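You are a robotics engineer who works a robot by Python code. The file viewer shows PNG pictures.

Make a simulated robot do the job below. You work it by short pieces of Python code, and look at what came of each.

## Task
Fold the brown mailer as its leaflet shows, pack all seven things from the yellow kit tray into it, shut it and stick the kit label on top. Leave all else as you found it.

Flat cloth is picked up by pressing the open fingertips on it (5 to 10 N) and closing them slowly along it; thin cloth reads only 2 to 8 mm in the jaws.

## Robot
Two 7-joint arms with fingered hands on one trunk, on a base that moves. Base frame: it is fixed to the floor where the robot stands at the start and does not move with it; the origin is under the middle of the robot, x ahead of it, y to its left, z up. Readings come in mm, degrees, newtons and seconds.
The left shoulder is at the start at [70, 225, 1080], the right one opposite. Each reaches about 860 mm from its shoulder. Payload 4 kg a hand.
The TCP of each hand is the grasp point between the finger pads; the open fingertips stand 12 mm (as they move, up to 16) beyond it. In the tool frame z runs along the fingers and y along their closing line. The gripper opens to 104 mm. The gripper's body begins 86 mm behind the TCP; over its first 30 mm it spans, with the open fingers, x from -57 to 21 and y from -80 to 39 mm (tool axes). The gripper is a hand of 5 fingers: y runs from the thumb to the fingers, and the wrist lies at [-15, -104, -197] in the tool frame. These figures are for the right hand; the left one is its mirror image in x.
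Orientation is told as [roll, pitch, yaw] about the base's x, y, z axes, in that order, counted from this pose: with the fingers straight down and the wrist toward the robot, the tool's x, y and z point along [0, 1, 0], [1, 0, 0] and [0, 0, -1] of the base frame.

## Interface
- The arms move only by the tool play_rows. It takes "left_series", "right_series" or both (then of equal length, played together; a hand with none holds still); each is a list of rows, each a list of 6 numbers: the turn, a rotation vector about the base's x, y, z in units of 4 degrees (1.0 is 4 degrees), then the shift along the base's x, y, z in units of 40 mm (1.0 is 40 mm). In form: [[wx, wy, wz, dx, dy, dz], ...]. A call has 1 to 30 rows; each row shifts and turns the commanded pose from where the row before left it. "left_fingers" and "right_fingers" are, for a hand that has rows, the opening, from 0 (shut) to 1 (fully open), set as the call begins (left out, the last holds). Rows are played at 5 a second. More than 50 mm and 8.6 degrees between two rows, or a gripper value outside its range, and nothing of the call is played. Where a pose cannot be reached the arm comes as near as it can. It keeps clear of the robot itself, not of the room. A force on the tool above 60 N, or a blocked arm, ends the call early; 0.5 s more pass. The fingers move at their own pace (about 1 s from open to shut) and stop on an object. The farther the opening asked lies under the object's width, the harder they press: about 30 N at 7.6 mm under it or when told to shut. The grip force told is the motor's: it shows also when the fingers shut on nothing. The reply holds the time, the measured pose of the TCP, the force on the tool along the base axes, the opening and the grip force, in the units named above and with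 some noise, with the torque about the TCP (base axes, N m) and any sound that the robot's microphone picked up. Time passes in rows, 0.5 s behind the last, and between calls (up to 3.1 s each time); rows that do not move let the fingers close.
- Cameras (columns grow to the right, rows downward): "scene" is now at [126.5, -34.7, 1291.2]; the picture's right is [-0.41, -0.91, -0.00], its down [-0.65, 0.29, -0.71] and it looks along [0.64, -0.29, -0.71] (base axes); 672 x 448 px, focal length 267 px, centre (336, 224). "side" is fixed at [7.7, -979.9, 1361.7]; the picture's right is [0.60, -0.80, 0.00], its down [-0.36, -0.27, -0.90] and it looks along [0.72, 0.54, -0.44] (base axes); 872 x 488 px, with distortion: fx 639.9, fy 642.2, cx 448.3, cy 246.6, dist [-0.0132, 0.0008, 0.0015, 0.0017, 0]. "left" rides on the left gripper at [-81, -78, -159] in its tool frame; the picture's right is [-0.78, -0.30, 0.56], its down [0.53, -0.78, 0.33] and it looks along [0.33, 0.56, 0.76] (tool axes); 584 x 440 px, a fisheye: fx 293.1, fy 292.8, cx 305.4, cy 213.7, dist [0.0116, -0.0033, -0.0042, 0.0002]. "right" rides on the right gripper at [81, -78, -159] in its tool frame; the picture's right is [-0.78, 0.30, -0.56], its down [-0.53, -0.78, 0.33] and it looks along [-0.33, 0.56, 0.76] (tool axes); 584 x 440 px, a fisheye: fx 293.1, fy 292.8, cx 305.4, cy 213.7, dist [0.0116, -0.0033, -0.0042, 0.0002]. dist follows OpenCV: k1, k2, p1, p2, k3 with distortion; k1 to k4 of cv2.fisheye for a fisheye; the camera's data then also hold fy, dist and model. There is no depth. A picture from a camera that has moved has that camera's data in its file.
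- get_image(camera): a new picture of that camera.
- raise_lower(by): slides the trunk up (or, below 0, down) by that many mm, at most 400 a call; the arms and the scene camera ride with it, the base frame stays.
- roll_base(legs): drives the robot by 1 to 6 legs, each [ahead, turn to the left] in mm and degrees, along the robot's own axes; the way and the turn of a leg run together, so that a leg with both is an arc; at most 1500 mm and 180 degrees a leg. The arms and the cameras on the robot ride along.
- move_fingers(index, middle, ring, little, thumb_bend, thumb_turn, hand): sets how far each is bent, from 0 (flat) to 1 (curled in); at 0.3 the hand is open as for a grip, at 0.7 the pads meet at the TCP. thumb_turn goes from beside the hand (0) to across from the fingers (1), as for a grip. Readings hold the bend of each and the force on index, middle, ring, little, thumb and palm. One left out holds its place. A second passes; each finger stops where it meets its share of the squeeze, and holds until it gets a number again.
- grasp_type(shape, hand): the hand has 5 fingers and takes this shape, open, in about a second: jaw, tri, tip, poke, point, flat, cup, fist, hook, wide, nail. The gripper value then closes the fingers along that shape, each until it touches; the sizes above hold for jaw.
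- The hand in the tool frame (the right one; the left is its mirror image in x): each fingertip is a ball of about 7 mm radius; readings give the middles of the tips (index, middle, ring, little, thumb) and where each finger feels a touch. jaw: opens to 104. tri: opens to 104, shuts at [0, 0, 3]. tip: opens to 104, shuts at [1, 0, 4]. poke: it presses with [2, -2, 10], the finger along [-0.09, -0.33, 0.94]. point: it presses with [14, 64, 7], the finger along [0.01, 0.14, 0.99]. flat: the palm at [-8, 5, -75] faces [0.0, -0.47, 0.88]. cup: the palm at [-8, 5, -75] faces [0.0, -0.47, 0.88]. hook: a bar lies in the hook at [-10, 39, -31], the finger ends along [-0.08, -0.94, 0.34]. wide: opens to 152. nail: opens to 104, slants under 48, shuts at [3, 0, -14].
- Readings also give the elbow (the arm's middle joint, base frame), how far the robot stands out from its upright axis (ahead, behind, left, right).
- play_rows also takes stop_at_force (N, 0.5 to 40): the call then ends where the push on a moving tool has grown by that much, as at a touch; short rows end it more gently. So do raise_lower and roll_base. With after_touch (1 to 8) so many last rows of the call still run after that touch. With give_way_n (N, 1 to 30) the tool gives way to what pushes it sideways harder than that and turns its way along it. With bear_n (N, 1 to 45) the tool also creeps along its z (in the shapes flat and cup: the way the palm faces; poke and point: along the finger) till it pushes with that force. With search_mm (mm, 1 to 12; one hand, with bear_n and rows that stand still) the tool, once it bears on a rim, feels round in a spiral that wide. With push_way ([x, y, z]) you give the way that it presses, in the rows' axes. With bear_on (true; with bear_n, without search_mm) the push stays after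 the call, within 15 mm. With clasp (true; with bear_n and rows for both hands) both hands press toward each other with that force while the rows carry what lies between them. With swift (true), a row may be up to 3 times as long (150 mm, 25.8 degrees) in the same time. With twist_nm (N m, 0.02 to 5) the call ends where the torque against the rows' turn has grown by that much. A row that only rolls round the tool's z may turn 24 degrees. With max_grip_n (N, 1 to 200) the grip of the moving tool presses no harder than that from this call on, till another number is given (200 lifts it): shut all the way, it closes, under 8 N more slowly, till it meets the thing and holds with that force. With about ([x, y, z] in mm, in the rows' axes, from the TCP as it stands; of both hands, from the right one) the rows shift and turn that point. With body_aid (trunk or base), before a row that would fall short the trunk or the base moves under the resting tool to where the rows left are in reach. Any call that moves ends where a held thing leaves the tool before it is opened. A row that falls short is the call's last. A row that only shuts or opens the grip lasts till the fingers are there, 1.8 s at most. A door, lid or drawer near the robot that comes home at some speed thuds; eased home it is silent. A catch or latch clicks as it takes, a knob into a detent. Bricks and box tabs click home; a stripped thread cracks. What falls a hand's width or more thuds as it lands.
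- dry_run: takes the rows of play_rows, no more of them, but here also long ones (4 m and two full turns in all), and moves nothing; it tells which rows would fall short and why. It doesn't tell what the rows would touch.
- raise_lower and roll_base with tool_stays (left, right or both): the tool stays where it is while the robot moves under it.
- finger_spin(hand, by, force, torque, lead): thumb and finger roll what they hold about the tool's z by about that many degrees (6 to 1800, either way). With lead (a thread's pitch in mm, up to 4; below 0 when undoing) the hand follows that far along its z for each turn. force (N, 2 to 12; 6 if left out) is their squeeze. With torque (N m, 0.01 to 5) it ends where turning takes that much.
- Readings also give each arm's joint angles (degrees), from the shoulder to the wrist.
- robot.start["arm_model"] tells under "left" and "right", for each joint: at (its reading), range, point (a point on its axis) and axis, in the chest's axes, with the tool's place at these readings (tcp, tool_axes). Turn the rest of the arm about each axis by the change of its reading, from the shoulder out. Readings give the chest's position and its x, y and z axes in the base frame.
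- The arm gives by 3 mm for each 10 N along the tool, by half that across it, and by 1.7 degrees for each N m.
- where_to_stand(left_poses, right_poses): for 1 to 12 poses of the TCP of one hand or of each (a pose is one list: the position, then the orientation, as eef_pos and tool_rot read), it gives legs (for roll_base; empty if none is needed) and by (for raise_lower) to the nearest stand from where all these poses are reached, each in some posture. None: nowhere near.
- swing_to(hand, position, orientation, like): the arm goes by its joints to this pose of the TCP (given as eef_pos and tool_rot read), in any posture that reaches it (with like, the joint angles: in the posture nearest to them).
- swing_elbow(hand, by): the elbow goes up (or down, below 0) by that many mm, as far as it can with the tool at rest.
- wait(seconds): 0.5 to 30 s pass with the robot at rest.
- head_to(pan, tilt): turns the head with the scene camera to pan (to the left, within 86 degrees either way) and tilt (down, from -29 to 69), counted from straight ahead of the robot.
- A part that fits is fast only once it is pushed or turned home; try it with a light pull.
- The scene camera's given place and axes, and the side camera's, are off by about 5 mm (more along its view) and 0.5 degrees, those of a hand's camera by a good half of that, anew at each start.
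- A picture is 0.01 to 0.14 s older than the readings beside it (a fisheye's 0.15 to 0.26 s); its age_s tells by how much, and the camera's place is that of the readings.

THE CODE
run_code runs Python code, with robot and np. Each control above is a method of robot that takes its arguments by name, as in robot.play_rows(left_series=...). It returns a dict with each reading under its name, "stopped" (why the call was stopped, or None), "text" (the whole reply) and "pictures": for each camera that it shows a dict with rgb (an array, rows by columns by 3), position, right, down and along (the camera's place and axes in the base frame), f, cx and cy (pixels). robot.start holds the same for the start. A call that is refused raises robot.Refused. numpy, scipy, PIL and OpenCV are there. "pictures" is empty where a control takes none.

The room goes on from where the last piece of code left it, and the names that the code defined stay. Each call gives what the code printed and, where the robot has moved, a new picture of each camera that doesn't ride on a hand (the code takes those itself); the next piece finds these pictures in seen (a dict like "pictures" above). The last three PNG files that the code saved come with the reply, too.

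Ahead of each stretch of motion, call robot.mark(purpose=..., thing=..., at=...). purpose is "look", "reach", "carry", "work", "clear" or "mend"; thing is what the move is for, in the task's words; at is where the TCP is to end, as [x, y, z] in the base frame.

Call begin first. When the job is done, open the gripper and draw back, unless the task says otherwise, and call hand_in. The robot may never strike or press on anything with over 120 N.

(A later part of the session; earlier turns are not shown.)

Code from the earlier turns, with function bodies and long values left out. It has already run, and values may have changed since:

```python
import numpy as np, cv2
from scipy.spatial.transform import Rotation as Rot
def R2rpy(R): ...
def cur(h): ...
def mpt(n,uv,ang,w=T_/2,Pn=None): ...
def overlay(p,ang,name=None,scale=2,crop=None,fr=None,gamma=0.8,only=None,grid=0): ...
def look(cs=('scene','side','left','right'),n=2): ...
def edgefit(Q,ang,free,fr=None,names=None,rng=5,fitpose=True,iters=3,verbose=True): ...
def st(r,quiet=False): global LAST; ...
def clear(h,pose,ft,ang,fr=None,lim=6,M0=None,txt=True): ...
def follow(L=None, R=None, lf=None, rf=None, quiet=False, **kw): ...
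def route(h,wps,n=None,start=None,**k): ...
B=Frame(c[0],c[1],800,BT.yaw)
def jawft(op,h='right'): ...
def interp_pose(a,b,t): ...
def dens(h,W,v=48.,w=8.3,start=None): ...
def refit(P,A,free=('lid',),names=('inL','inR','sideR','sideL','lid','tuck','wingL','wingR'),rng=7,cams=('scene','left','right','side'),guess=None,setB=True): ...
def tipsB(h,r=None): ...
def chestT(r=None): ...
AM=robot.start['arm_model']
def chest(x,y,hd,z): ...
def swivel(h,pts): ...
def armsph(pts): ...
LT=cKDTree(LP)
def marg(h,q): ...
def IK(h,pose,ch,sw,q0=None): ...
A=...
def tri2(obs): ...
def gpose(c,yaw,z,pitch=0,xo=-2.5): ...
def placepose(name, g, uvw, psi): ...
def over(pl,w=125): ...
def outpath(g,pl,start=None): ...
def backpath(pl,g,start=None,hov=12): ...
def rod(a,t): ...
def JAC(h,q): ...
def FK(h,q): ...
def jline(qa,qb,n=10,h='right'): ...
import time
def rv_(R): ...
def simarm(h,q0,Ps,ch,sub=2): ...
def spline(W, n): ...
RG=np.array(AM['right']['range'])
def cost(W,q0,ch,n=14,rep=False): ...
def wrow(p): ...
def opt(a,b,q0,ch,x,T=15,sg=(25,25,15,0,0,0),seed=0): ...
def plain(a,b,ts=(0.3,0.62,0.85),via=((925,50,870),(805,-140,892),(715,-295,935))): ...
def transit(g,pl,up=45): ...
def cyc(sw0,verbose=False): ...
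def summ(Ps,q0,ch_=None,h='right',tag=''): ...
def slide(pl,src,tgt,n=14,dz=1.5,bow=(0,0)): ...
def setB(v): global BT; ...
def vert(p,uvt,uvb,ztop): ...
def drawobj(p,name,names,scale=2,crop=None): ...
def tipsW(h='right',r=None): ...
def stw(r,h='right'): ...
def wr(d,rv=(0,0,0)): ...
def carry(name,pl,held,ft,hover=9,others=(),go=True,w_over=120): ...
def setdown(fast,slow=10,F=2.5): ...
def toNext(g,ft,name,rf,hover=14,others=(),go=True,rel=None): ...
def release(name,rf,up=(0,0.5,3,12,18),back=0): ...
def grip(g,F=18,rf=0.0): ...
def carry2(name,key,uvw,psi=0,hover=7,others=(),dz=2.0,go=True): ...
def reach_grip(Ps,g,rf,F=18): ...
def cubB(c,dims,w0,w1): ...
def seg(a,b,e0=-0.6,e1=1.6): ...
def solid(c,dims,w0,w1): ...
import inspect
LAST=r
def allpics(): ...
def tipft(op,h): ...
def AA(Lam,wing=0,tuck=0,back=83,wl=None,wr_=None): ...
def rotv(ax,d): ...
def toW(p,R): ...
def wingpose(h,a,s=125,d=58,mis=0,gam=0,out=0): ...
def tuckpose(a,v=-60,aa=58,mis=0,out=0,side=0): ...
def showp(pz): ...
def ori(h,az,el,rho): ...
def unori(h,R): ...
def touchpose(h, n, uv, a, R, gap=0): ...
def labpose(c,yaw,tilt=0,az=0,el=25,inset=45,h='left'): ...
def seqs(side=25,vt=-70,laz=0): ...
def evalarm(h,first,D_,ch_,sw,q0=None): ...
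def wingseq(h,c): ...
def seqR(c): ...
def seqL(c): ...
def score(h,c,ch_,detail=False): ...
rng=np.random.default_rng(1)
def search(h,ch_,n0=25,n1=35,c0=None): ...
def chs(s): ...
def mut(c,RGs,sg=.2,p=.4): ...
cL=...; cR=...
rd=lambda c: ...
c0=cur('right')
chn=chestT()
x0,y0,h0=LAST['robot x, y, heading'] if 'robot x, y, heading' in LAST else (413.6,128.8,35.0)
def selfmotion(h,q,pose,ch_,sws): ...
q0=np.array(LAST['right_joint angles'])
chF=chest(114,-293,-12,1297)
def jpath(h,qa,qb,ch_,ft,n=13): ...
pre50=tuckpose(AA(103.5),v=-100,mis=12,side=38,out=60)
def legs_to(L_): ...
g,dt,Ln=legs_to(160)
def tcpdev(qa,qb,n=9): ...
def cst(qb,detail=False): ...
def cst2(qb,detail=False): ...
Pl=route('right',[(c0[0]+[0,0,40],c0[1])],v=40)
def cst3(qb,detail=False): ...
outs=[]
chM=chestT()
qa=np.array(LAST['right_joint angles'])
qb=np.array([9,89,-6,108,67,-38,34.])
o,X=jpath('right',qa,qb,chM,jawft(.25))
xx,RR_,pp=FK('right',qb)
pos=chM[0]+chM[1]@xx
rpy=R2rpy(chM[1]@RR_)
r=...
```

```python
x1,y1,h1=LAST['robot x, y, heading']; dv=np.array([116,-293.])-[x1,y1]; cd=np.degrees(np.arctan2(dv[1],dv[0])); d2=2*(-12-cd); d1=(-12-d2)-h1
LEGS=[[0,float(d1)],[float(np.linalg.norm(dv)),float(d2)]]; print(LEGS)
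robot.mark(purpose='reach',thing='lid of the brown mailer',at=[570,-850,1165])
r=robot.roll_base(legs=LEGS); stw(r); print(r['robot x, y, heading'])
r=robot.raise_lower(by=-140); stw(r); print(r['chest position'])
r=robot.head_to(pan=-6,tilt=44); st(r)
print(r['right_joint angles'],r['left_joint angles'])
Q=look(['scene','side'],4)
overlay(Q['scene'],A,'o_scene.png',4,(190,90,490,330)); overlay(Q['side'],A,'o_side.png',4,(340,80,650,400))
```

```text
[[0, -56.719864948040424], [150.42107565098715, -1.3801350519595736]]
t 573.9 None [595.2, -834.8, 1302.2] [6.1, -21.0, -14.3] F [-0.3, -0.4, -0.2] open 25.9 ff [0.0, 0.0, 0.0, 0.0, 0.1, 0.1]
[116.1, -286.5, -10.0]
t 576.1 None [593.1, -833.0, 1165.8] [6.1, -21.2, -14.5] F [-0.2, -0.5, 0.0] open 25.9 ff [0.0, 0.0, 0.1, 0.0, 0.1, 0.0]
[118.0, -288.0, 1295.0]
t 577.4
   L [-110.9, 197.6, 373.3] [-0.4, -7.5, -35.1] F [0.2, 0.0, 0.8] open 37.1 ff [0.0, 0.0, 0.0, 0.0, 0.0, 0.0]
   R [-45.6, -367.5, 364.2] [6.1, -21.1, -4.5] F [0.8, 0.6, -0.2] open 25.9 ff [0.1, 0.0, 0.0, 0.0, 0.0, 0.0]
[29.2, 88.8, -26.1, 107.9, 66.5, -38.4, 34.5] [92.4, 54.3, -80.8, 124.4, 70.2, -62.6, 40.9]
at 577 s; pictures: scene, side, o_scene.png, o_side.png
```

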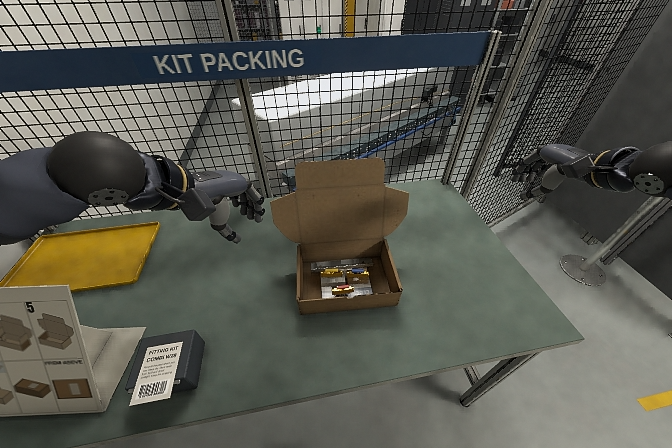

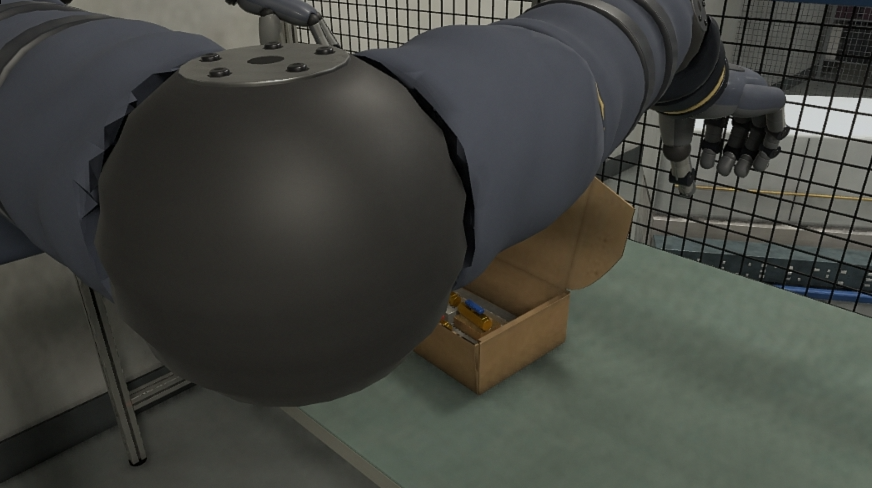

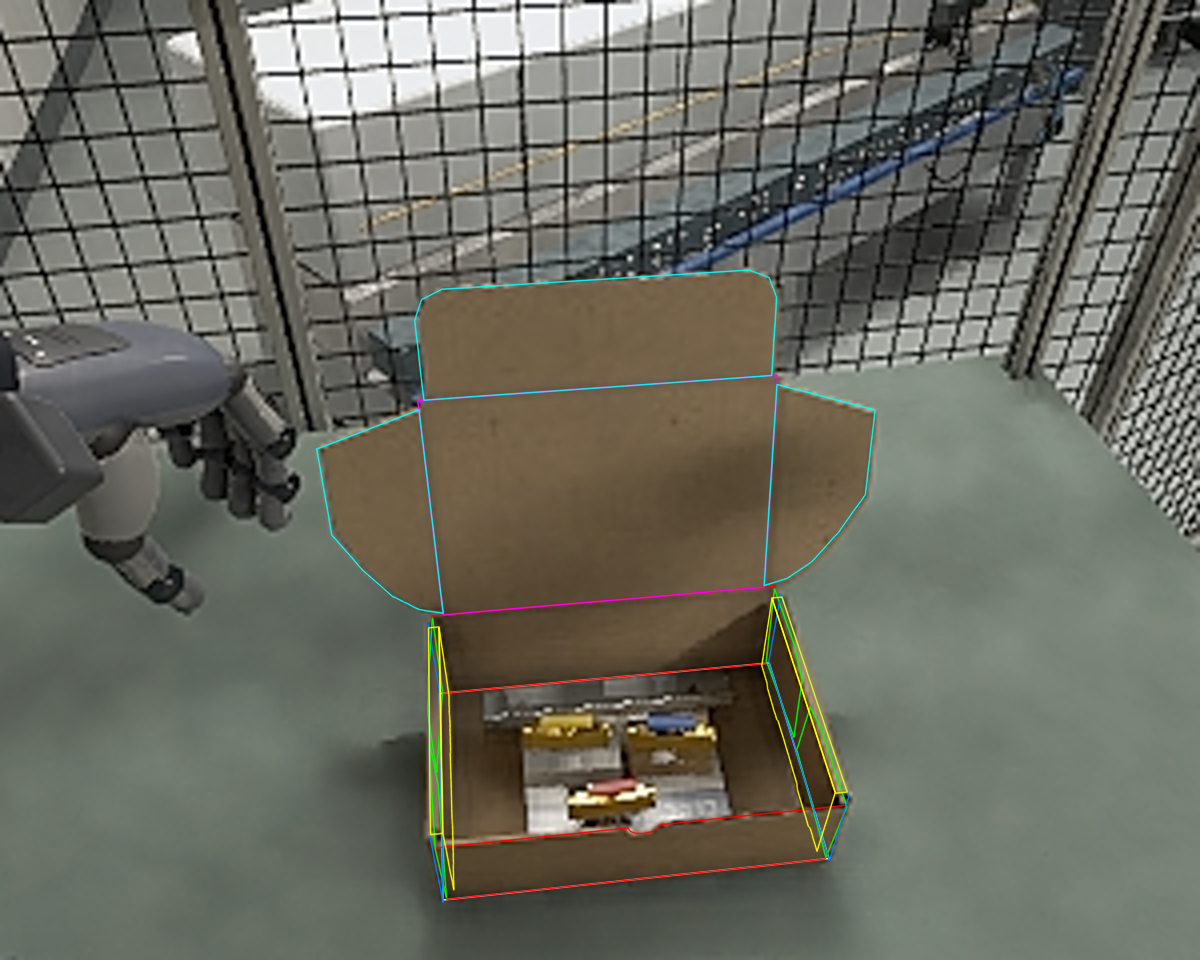

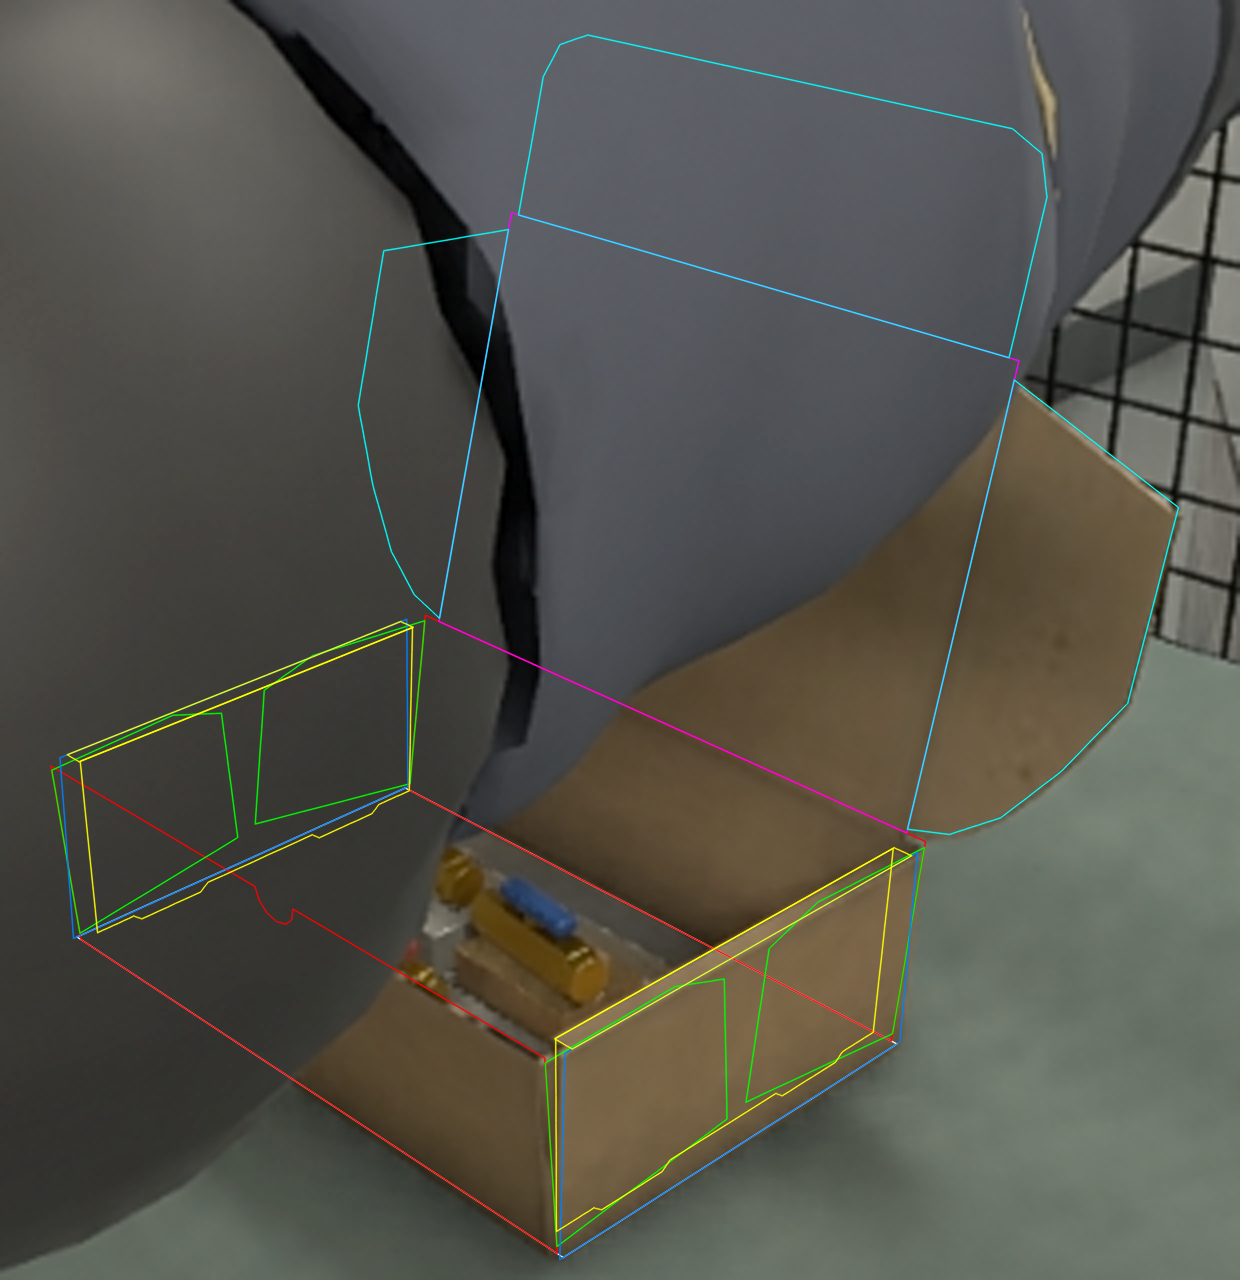

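```python
Q=look(('scene','side','left','right'),4)
overlay(Q['left'],A,'a.png',2.5); overlay(Q['right'],A,'b.png',2.5)
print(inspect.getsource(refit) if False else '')
try:
    out=edgefit(Q,dict(A),['lid','back','wingL','wingR','tuck'],names=('sideR','sideL','lid','tuck','wingL','wingR','front','base'),rng=5)
    print(out)
except Exception as ex: print(repr(ex))
```

```text
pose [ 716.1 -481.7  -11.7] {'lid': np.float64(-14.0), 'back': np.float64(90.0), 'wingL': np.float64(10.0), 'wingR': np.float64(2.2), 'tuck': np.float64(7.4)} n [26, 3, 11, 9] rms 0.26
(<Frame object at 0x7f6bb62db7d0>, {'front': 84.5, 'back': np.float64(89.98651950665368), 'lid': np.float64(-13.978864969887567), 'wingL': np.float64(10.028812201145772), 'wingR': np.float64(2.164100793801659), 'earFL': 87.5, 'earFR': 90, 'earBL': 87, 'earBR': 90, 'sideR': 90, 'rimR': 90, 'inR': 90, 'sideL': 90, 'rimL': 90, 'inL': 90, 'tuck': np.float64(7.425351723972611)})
at 577 s; pictures: a.png, b.png
```

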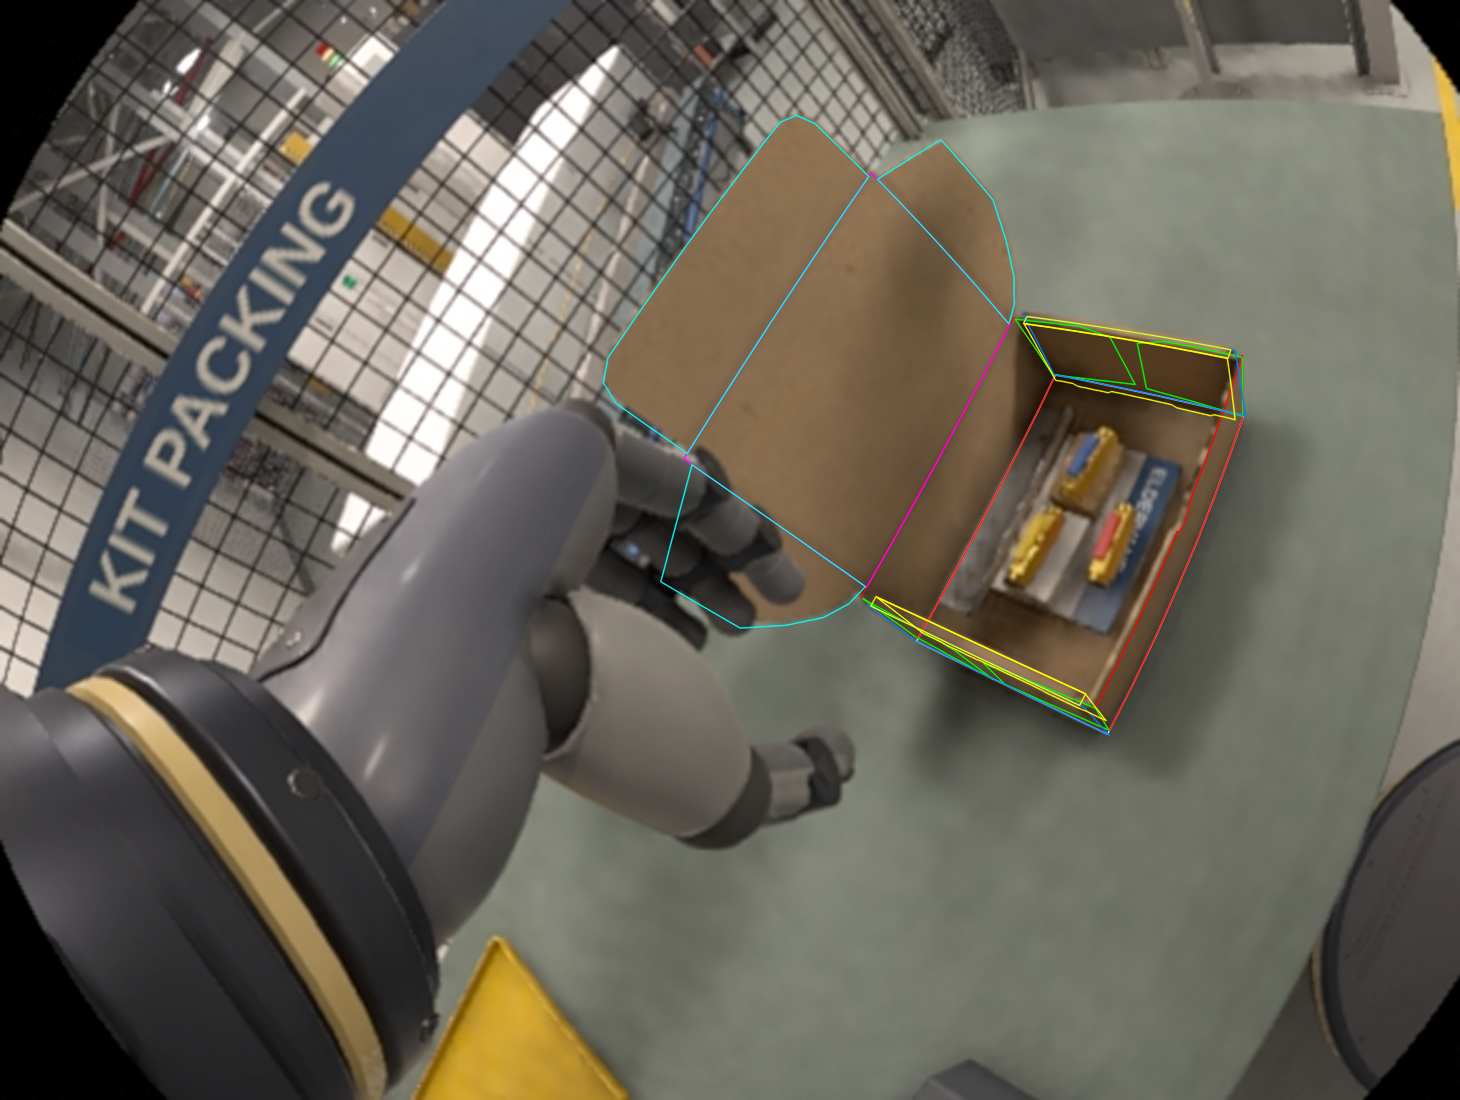

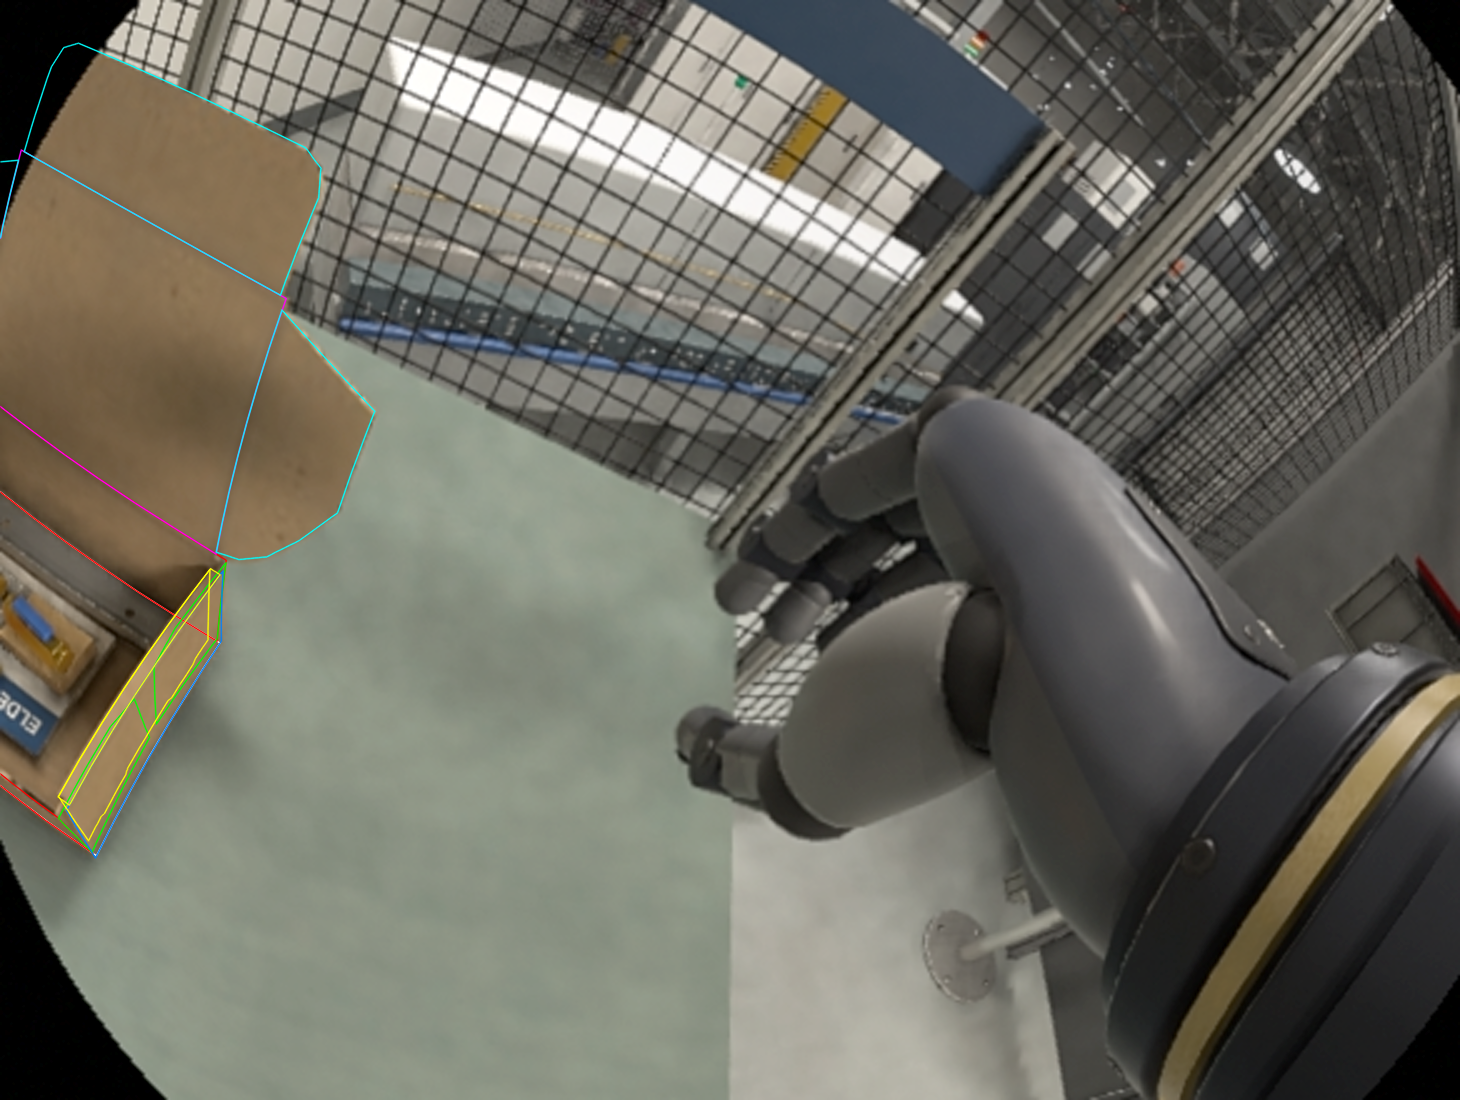

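```python
print(B.o,B.yaw); A['front']=87; A['tuck']=0; setB((700,-480,-10))
chF=chestT()
def simrep(h,Ps,q0=None,step=4):
    q0=np.array(LAST[h+'_joint angles']) if q0 is None else q0
    S=simarm(h,q0,Ps,chF); Qs=np.array([q0]+[s[0] for s in S]); rg=np.array(AM[h]['range']); m=np.minimum(Qs-rg[:,0],rg[:,1]-Qs).min(0)
    el_=np.array([(s[1][3]-chF[0])@chF[1] for s in S]); lf=min(float((LT.query(armsph(s[1])[0])[0]-armsph(s[1])[1]).min()) for s in S)
    print(h,'n',len(Ps),'marg',m.round().tolist(),'q6',Qs[:,5].min().round(),Qs[:,5].max().round(),'dq',np.abs(np.diff(Qs,axis=0)).max().round(),'ey',np.abs(el_[:,1]).min().round(),'leaf',round(lf),'err',round(max(s[2] for s in S),1),'sw',[round(swivel(h,FK(h,s[0])[2])) for s in S[::step]],'qe',Qs[-1].round().tolist())
    return Qs[-1]
WR_=seqR(cR); WL_=seqL(cL)
P1R=route('right',[WR_[0]],v=48,w=8); qR1=simrep('right',P1R); simrep('right',dens('right',WR_[1:],v=40,w=8,start=WR_[0]),qR1)
P1L=route('left',[wingpose('left',AA(103.5),mis=18,gam=38,out=90)],v=48,w=8); qL1=simrep('left',P1L); simrep('left',dens('left',WL_,v=40,w=8,start=P1L[-1]),qL1)
print([clear('left',pz,tipft(.4,'left'),A,lim=30) for pz in P1L]); print([clear('right',pz,tipft(.4,'right'),A,lim=30) for pz in P1R])
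```

```text
[ 700. -480.  800.] -10
right n 8 marg [95.0, 48.0, 111.0, 36.0, 98.0, 46.0, 138.0] q6 -69.0 -38.0 dq 13.0 ey 352.0 leaf 769 err 0.0 sw [79, 50] qe [73.0, 25.0, -36.0, 46.0, 66.0, -67.0, 26.0]
right n 69 marg [67.0, 31.0, 76.0, 22.0, 37.0, 44.0, 0.0] q6 -71.0 -18.0 dq 37.0 ey 273.0 leaf 574 err 0.1 sw [42, 46, 51, 13, 11, 29, 58, 64, 80, 61, 47, 46, 66, 76, 70, 71, 67, 66] qe [38.0, 37.0, -71.0, 105.0, -4.0, -60.0, 91.0]
left n 10 marg [78.0, 62.0, 66.0, 20.0, 77.0, 52.0, 120.0] q6 -63.0 -30.0 dq 8.0 ey 417.0 leaf 126 err 0.0 sw [85, 84, 80] qe [71.0, 39.0, -74.0, 65.0, 87.0, -30.0, 50.0]
left n 61 marg [73.0, 30.0, 48.0, 15.0, 64.0, 13.0, 0.0] q6 -102.0 -23.0 dq 27.0 ey 244.0 leaf 127 err 0.1 sw [81, 71, 57, 47, 30, 31, 37, 35, 36, 54, -178, 167, 143, 74, 55, 52] qe [37.0, 7.0, -84.0, 82.0, -51.0, -67.0, 100.0]
['', '', '', '', '', '', '', '', '', '']
['', '', '', '', '', '', '', 'thumb-tuck:27.6']
at 577 s; pictures: none, as the robot has not moved
```

```python
def viapath(h,end,x,n=None):
    s=cur(h); m=interp_pose(s,end,.5); via=(m[0]+np.array(x[:3]),Rot.from_rotvec(np.radians(x[3:6])).as_matrix()@m[1])
    # quadratic Bezier-like curve through the via pose
    out=[]; n=n or 12
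    for i in range(1,n+1):
        t=i/n; t=t*t*(3-2*t)*.5+t*.5; b=interp_pose(s,end,t); k=4*t*(1-t)
        out.append((b[0]+k*np.array(x[:3]),Rot.from_rotvec(k*np.radians(x[3:6])).as_matrix()@b[1]))
    return out
for h,end in (('right',WR_[0]),('left',P1L[-1])):
    q=np.array(LAST[h+'_joint angles'])
    f=lambda x: swivel(h,FK(h,simarm(h,q,viapath(h,end,x),chF)[-1][0])[2])
    f0=f(np.zeros(6)); print(h,f0,[round(f(np.eye(6)[k]*(60 if k<3 else 20))-f0,1) for k in range(6)])
```

```text
right 41.27251565349411 [np.float64(-1.5), np.float64(-1.1), np.float64(-0.7), np.float64(5.5), np.float64(-2.7), np.float64(5.1)]
left 79.27654241298292 [np.float64(0.4), np.float64(2.6), np.float64(-0.1), np.float64(-2.1), np.float64(2.3), np.float64(1.2)]
at 577 s; pictures: none, as the robot has not moved
```

```python
def score2(h,c,detail=False):
    W=(seqR if h=='right' else seqL)(c); D_=dens(h,W,v=60,w=13); q=np.array(LAST[h+'_joint angles']); ch_=chF
    S=simarm(h,q,D_,ch_,sub=1); Qs=np.array([q]+[s[0] for s in S]); rg=np.array(AM[h]['range'])
    m=np.minimum(Qs-rg[:,0],rg[:,1]-Qs).min(0); m[3]=min(rg[3,1]-Qs[:,3].max(),Qs[:,3].min()-20)
    sws=np.array([swivel(h,(s[1]-ch_[0])@ch_[1]) for s in S]); dq=np.abs(np.diff(Qs,axis=0))
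    el_=np.array([(s[1][3]-ch_[0])@ch_[1] for s in S]); ey=np.abs(el_[:,1]).min()
    J=np.sum(np.maximum(0,18-m)**2)*.3+max(0,18-np.abs(Qs[:,5]).min())**2*.3+max(0,dq.max()-22)**2*.3+max(0,230-ey)**2*.02+dq.sum()*.02+max(0,max(s[2] for s in S)-4)
    if detail: print(h,round(J,1),'marg',m.round().tolist(),'at',np.minimum(Qs-rg[:,0],rg[:,1]-Qs).argmin(0).tolist(),len(D_),'q6',Qs[:,5].min().round(),Qs[:,5].max().round(),'dq',dq.max().round(),'ey',round(ey),'sw',sws[::4].round().tolist())
    return J
R2={'right':dict(side=(0,42),mt=(8,22),g0=(10,42),g1=(15,45),g2=(56,62),m0=(8,24),m1=(-23,-16),az=(25,50),el=(64,72),rho=(25,48)),
    'left':dict(g0=(10,42),g1=(15,45),g2=(56,62),m0=(8,24),m1=(-23,-16),az=(-40,-25),el=(30,42),rho=(60,85),laz=(-25,30),lel=(20,32))}
t0=time.time(); C2={}
for h,c in (('right',cR),('left',cL)):
    c=dict(c); J=score2(h,c,True)
    for i in range(220):
        c2=dict(c,**mut(c,R2[h],.3,.4)); J2=score2(h,c2)
        if J2<J: c,J=c2,J2
    print(rd(c)); score2(h,c,True); C2[h]=c
print(time.time()-t0)
```

```text
right 526.0 marg [67.0, 31.0, 63.0, 23.0, 36.0, 38.0, 0.0] at [38, 15, 29, 42, 17, 34, 35] 53 q6 -77.0 -17.0 dq 58.0 ey 275 sw [66.0, 42.0, 44.0, 23.0, 12.0, 45.0, 67.0, 92.0, 65.0, 46.0, 74.0, 70.0, 69.0, 66.0]
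{'side': 27, 'vt': -100, 'mt': 11, 'g0': 14, 'g1': 41, 'g2': 62, 'm0': 18, 'm1': -23, 'az': 25, 'el': 64, 'rho': 48, 'sw': 10}
right 175.2 marg [69.0, 43.0, 27.0, 16.0, 98.0, 35.0, 0.0] at [37, 6, 25, 40, 0, 32, 35] 51 q6 -80.0 43.0 dq 25.0 ey 327 sw [65.0, 43.0, 46.0, 49.0, 55.0, 75.0, 124.0, 91.0, 81.0, 52.0, 69.0, 64.0, 61.0]
left 243.4 marg [72.0, 30.0, 48.0, 15.0, 64.0, 13.0, 0.0] at [36, 49, 36, 41, 34, 36, 15] 49 q6 -102.0 -23.0 dq 41.0 ey 244 sw [85.0, 82.0, 76.0, 55.0, 32.0, 33.0, 35.0, 38.0, 146.0, 167.0, 125.0, 58.0, 51.0]
{'g0': 30, 'g1': 15, 'g2': 62, 'm0': 24, 'm1': -23, 'az': -27, 'el': 30, 'rho': 68, 'laz': -20, 'lel': 23, 'sw': 44}
left 75.6 marg [68.0, 28.0, 56.0, 18.0, 55.0, 19.0, 6.0] at [35, 13, 35, 41, 34, 35, 16] 48 q6 -96.0 -19.0 dq 22.0 ey 241 sw [85.0, 81.0, 55.0, 28.0, 22.0, 29.0, 27.0, 41.0, 175.0, 166.0, 107.0, 55.0]
58.2217161655426
at 577 s; pictures: none, as the robot has not moved
```

```python
TK=dict(v=-100,side=38)
preT=tuckpose(AA(103.5),mis=12,out=75,**TK); preL=wingpose('left',AA(103.5),mis=20,gam=34,out=100)
cL.update(g0=34,g1=18,g2=61,m0=20,m1=-22,az=-28,el=31,rho=68,laz=-15,lel=24)
QS={}
for h,pz,sw,g_ in (('right',preT,8,[73,12,-7,40,40,-75,16]),('left',preL,52,[55,30,-40,65,65,-46,45])):
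    q,e,_=IK(h,pz,chF,sw,g_); QS[h]=q; o,X=jpath(h,np.array(LAST[h+'_joint angles']),q,chF,tipft(1,h)); print(h,q.round(),round(e,1),o,showp(pz)[0])
    W=(seqR(cR) if h=='right' else seqL(cL)); simrep(h,dens(h,W,v=40,w=8,start=pz),q)
```

```text
right [ 73.  14.  -4.  42.  39. -78.  16.] 0.0 {'dip': 0, 'dev': 128, 'box': 64, 'leaf': 732, 'zmin': 1125} [171.0, -148.0, 375.0]
right n 70 marg [48.0, 12.0, 101.0, 22.0, 50.0, 37.0, 51.0] q6 -78.0 -23.0 dq 18.0 ey 162.0 leaf 574 err 0.0 sw [9, 10, 10, 2, -6, 6, 21, 25, 28, 18, -10, -16, 10, 47, 47, 49, 45, 43] qe [20.0, 28.0, -45.0, 105.0, -6.0, -59.0, 68.0]
left [ 53.  33. -41.  67.  70. -41.  47.] 0.0 {'dip': 0, 'dev': 79, 'box': 75, 'leaf': 102, 'zmin': 1052} [145.0, 271.0, 269.0]
left n 61 marg [49.0, 19.0, 79.0, 17.0, 53.0, 25.0, 11.0] q6 -90.0 -35.0 dq 19.0 ey 191.0 leaf 111 err 0.0 sw [52, 42, 23, 10, 7, 7, 13, 12, 13, 41, 167, 154, 139, 64, 38, 32] qe [24.0, 6.0, -66.0, 84.0, -61.0, -49.0, 92.0]
at 577 s; pictures: none, as the robot has not moved
```

```python
for h,pz,sws in (('right',preT,(12,16,20,25)),('left',preL,(58,64,70))):
    W=(seqR(cR) if h=='right' else seqL(cL))
    for sw in sws:
        q,e,_=IK(h,pz,chF,sw,QS[h]); print(sw,end=' '); simrep(h,dens(h,W,v=40,w=8,start=pz),q)
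W=seqL(cL); print('rows:',end=' '); simrep('left',dens('left',[preL]+W,v=40,w=8))
```

```text
12 right n 70 marg [48.0, 18.0, 98.0, 22.0, 48.0, 38.0, 44.0] q6 -77.0 -27.0 dq 19.0 ey 193.0 leaf 574 err 0.0 sw [13, 14, 15, 5, -4, 9, 27, 31, 35, 24, -3, -9, 16, 52, 51, 52, 48, 46] qe [22.0, 29.0, -49.0, 105.0, -6.0, -59.0, 72.0]
16 right n 70 marg [49.0, 24.0, 95.0, 22.0, 46.0, 39.0, 34.0] q6 -76.0 -33.0 dq 20.0 ey 229.0 leaf 574 err 0.0 sw [17, 19, 20, 8, -2, 11, 32, 37, 42, 31, 5, 0, 22, 57, 54, 55, 52, 50] qe [24.0, 31.0, -52.0, 105.0, -6.0, -59.0, 75.0]
20 right n 70 marg [51.0, 28.0, 92.0, 22.0, 44.0, 40.0, 25.0] q6 -75.0 -30.0 dq 22.0 ey 257.0 leaf 574 err 0.0 sw [21, 23, 25, 11, 0, 14, 36, 43, 49, 38, 13, 10, 29, 62, 57, 58, 55, 53] qe [27.0, 33.0, -55.0, 105.0, -5.0, -59.0, 78.0]
25 right n 70 marg [54.0, 29.0, 88.0, 22.0, 41.0, 42.0, 16.0] q6 -73.0 -27.0 dq 25.0 ey 262.0 leaf 574 err 0.0 sw [26, 29, 31, 14, 3, 17, 42, 50, 57, 46, 23, 22, 39, 67, 61, 62, 59, 57] qe [30.0, 34.0, -59.0, 105.0, -5.0, -60.0, 82.0]
58 left n 61 marg [56.0, 23.0, 70.0, 17.0, 55.0, 22.0, 8.0] q6 -93.0 -32.0 dq 20.0 ey 210.0 leaf 110 err 0.0 sw [58, 48, 29, 17, 14, 14, 20, 19, 20, 47, 171, 158, 141, 69, 44, 38] qe [27.0, 8.0, -71.0, 84.0, -58.0, -53.0, 95.0]
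64 left n 61 marg [63.0, 26.0, 61.0, 17.0, 58.0, 20.0, 6.0] q6 -95.0 -29.0 dq 21.0 ey 227.0 leaf 110 err 0.0 sw [64, 53, 35, 23, 21, 21, 27, 25, 27, 52, 175, 162, 143, 74, 50, 45] qe [31.0, 9.0, -77.0, 84.0, -56.0, -56.0, 98.0]
70 left n 61 marg [70.0, 29.0, 51.0, 17.0, 60.0, 17.0, 3.0] q6 -98.0 -26.0 dq 22.0 ey 242.0 leaf 112 err 0.0 sw [71, 58, 41, 30, 27, 27, 33, 31, 33, 58, 179, 166, 145, 79, 56, 51] qe [36.0, 9.0, -82.0, 84.0, -52.0, -60.0, 101.0]
rows: left n 70 marg [77.0, 32.0, 43.0, 17.0, 62.0, 14.0, 0.0] q6 -101.0 -20.0 dq 24.0 ey 261.0 leaf 116 err 0.0 sw [85, 84, 80, 73, 54, 40, 34, 32, 39, 37, 36, 52, 167, 177, 160, 96, 65, 57] qe [40.0, 10.0, -88.0, 84.0, -49.0, -63.0, 104.0]
at 577 s; pictures: none, as the robot has not moved
```

```python
fl=lambda v:[float(x) for x in v]
for h,pz,sw,th in (('right',preT,20,'tuck of the lid'),('left',preL,58,'left wing of the lid')):
    q,e,_=IK(h,pz,chF,sw,QS[h])
    robot.mark(purpose='reach',thing=th,at=fl(pz[0]))
    r=robot.grasp_type(shape='tip',hand=h); st(r,True)
    r=robot.swing_to(hand=h,position=fl(pz[0]),orientation=fl(R2rpy(pz[1])),like=fl(q)); st(r); print(r[h+'_joint angles'],q.round())
Q=look(('scene','side','left','right'),3)
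overlay(Q['left'],A,'a.png',2); overlay(Q['right'],A,'b.png',2)
```

```text
t 581.3
   L [-110.4, 197.7, 373.4] [-0.4, -7.5, -35.1] F [0.3, -0.4, 0.1] open 37.1 ff [0.0, 0.0, 0.0, 0.1, 0.0, 0.0]
   R [170.5, -147.7, 375.5] [37.1, 3.8, -7.2] F [-0.4, 0.6, 0.2] open 103.5 ff [0.0, 0.0, 0.0, 0.2, 0.1, 0.1]
[73.7, 18.1, -15.0, 41.5, 49.4, -74.8, 18.8] [ 74.  18. -16.  42.  50. -75.  19.]
t 584.4
   L [147.2, 271.4, 268.7] [-53.8, 2.1, 16.2] F [-0.2, 0.3, 0.0] open 101.5 ff [0.0, 0.0, 0.0, 0.1, 0.0, 0.0]
   R [168.9, -147.8, 375.6] [37.1, 3.8, -7.2] F [-0.1, -0.3, -0.3] open 103.5 ff [0.1, 0.0, 0.1, 0.0, 0.0, 0.0]
[56.2, 35.0, -47.2, 66.3, 74.2, -38.3, 47.5] [ 56.  35. -47.  67.  73. -38.  48.]
at 584 s; pictures: scene, side, a.png, b.png
```

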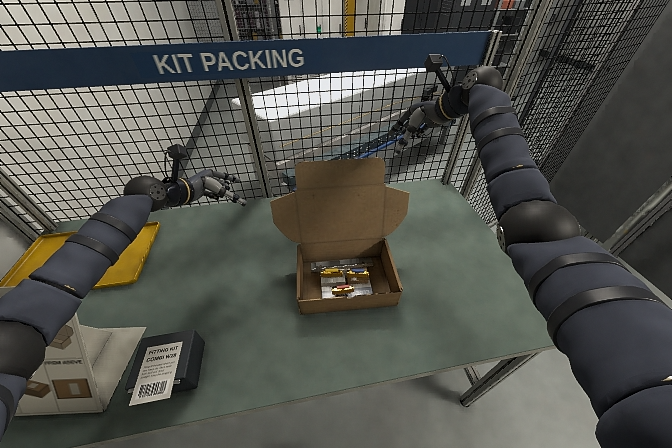

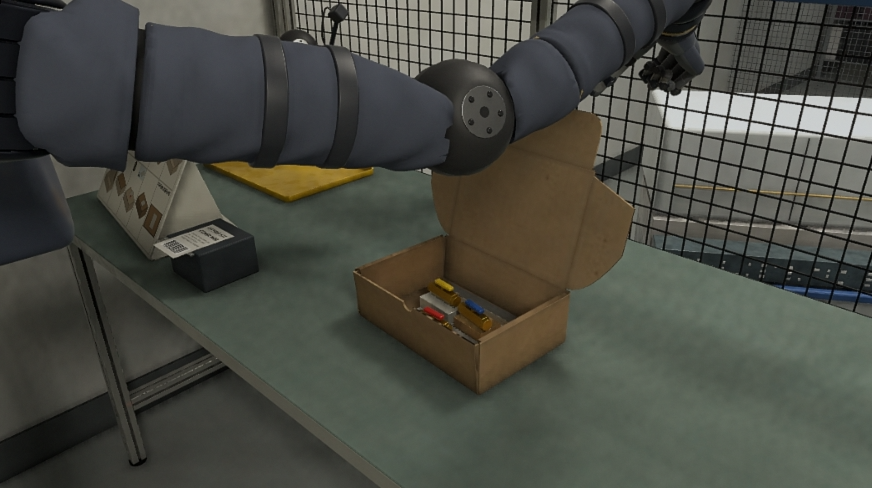

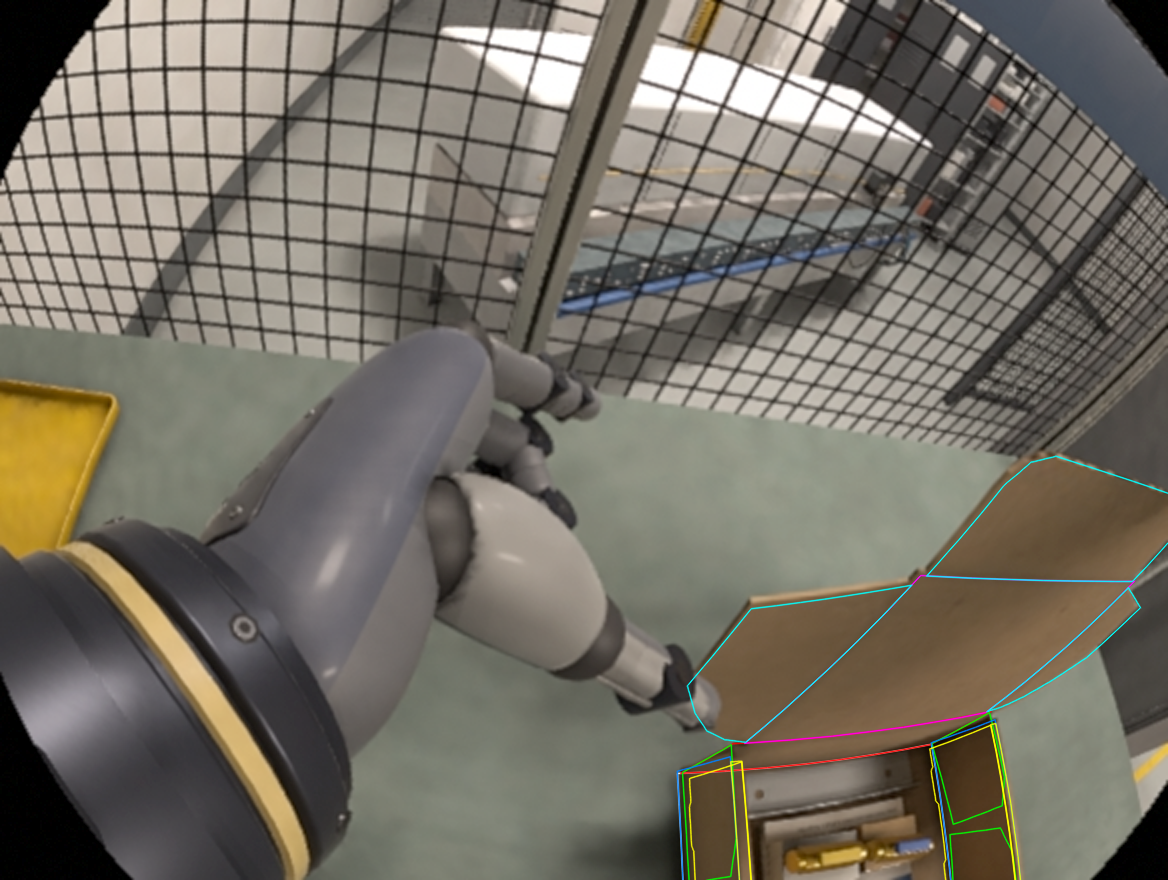

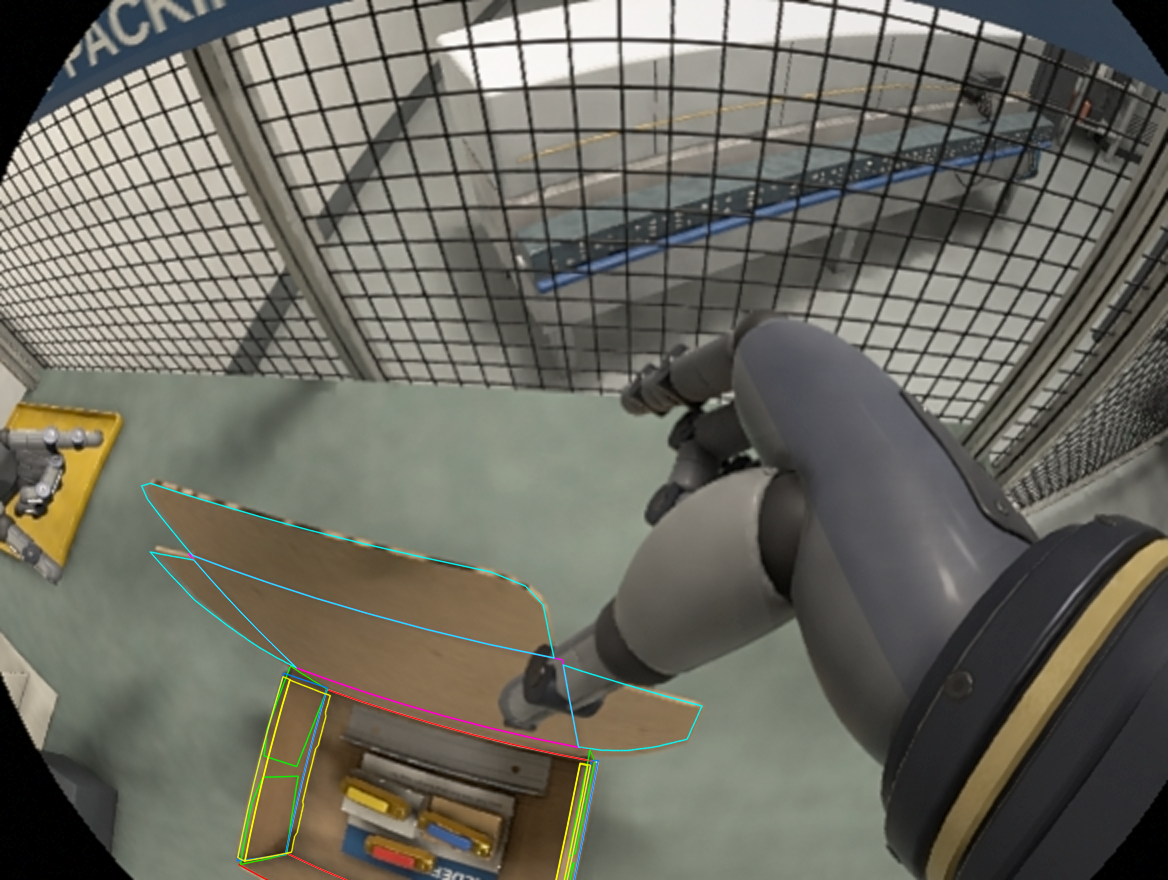

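```python
gT=tuckpose(AA(103.5),mis=12,**TK)
robot.mark(purpose='reach',thing='tuck of the lid',at=fl(gT[0]))
Ps=[interp_pose(cur('right'),gT,t) for t in (.2,.5,.8,1.)]
r=follow(R=Ps,rf=0.3,quiet=True)
r=robot.play_rows(right_series=[[0]*6]*2,right_fingers=0,max_grip_n=8); st(r)
print(r['right_fingertips'],r.get('right_touch')); print(tipsB('right').round(1)[[0,4]], mpt('tuck',(355+58,-100),AA(103.5)).round(1))
Q=look(('right',),2); overlay(Q['right'],A,'b.png',2)
```

```text
t 587.5
   L [147.0, 271.6, 269.0] [-53.6, 1.9, 16.3] F [0.1, 0.7, 0.0] open 101.5 ff [0.0, 0.0, 0.0, 0.1, 0.0, 0.0]
   R [159.9, -99.4, 317.7] [36.7, 4.2, -7.3] F [-0.5, 0.4, -0.4] open 0.0 ff [7.3, 0.0, 0.0, 0.0, 7.3, 0.1]
[[2.4, 4.6, 4.0], [-9.6, -3.8, -51.0], [-25.1, -6.4, -58.6], [-36.4, -8.0, -65.5], [0.1, -7.9, 3.8]] [[2.1, 0.0, 3.0], None, None, None, [-0.1, -2.8, 3.7]]
Traceback (most recent call last):
  File "code327", line 6, in <module>
    print(r['right_fingertips'],r.get('right_touch')); print(tipsB('right').round(1)[[0,4]], mpt('tuck',(355+58,-100),AA(103.5)).round(1))
                                                             ^^^^^^^^^^^^^^^^^^^^
AttributeError: 'list' object has no attribute 'round'. Did you mean: 'count'?
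at 587 s; pictures: scene, side
```

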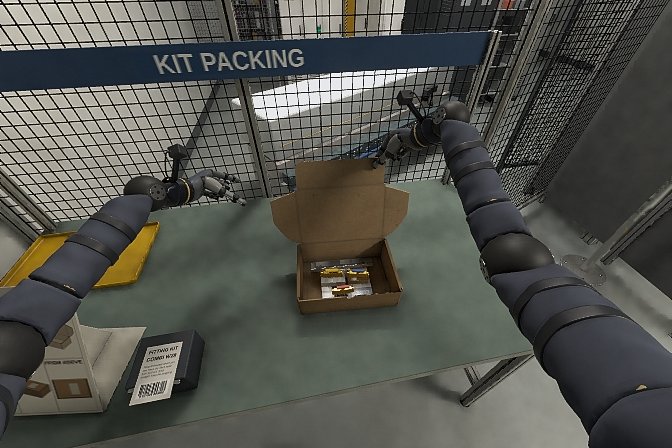

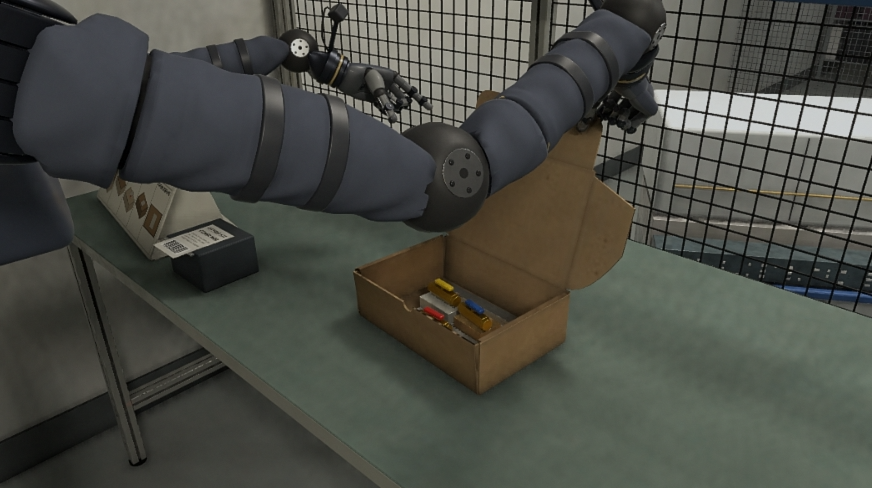

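```python
print(tipsB('right'), mpt('tuck',(355+58,-100),AA(103.5)).round(1))
Q=look(('right','left'),2); overlay(Q['right'],A,'b.png',4,(180,180,400,380)); overlay(Q['left'],A,'a.png',3,(330,150,584,400))
```

```text
[[164.9, -95.7, 315.6], [153.8, -137.2, 353.0], [148.9, -153.6, 350.1], [145.5, -166.5, 349.0], [152.2, -96.1, 315.3]] [ 157.  -100.   315.5]
at 587 s; pictures: b.png, a.png
```

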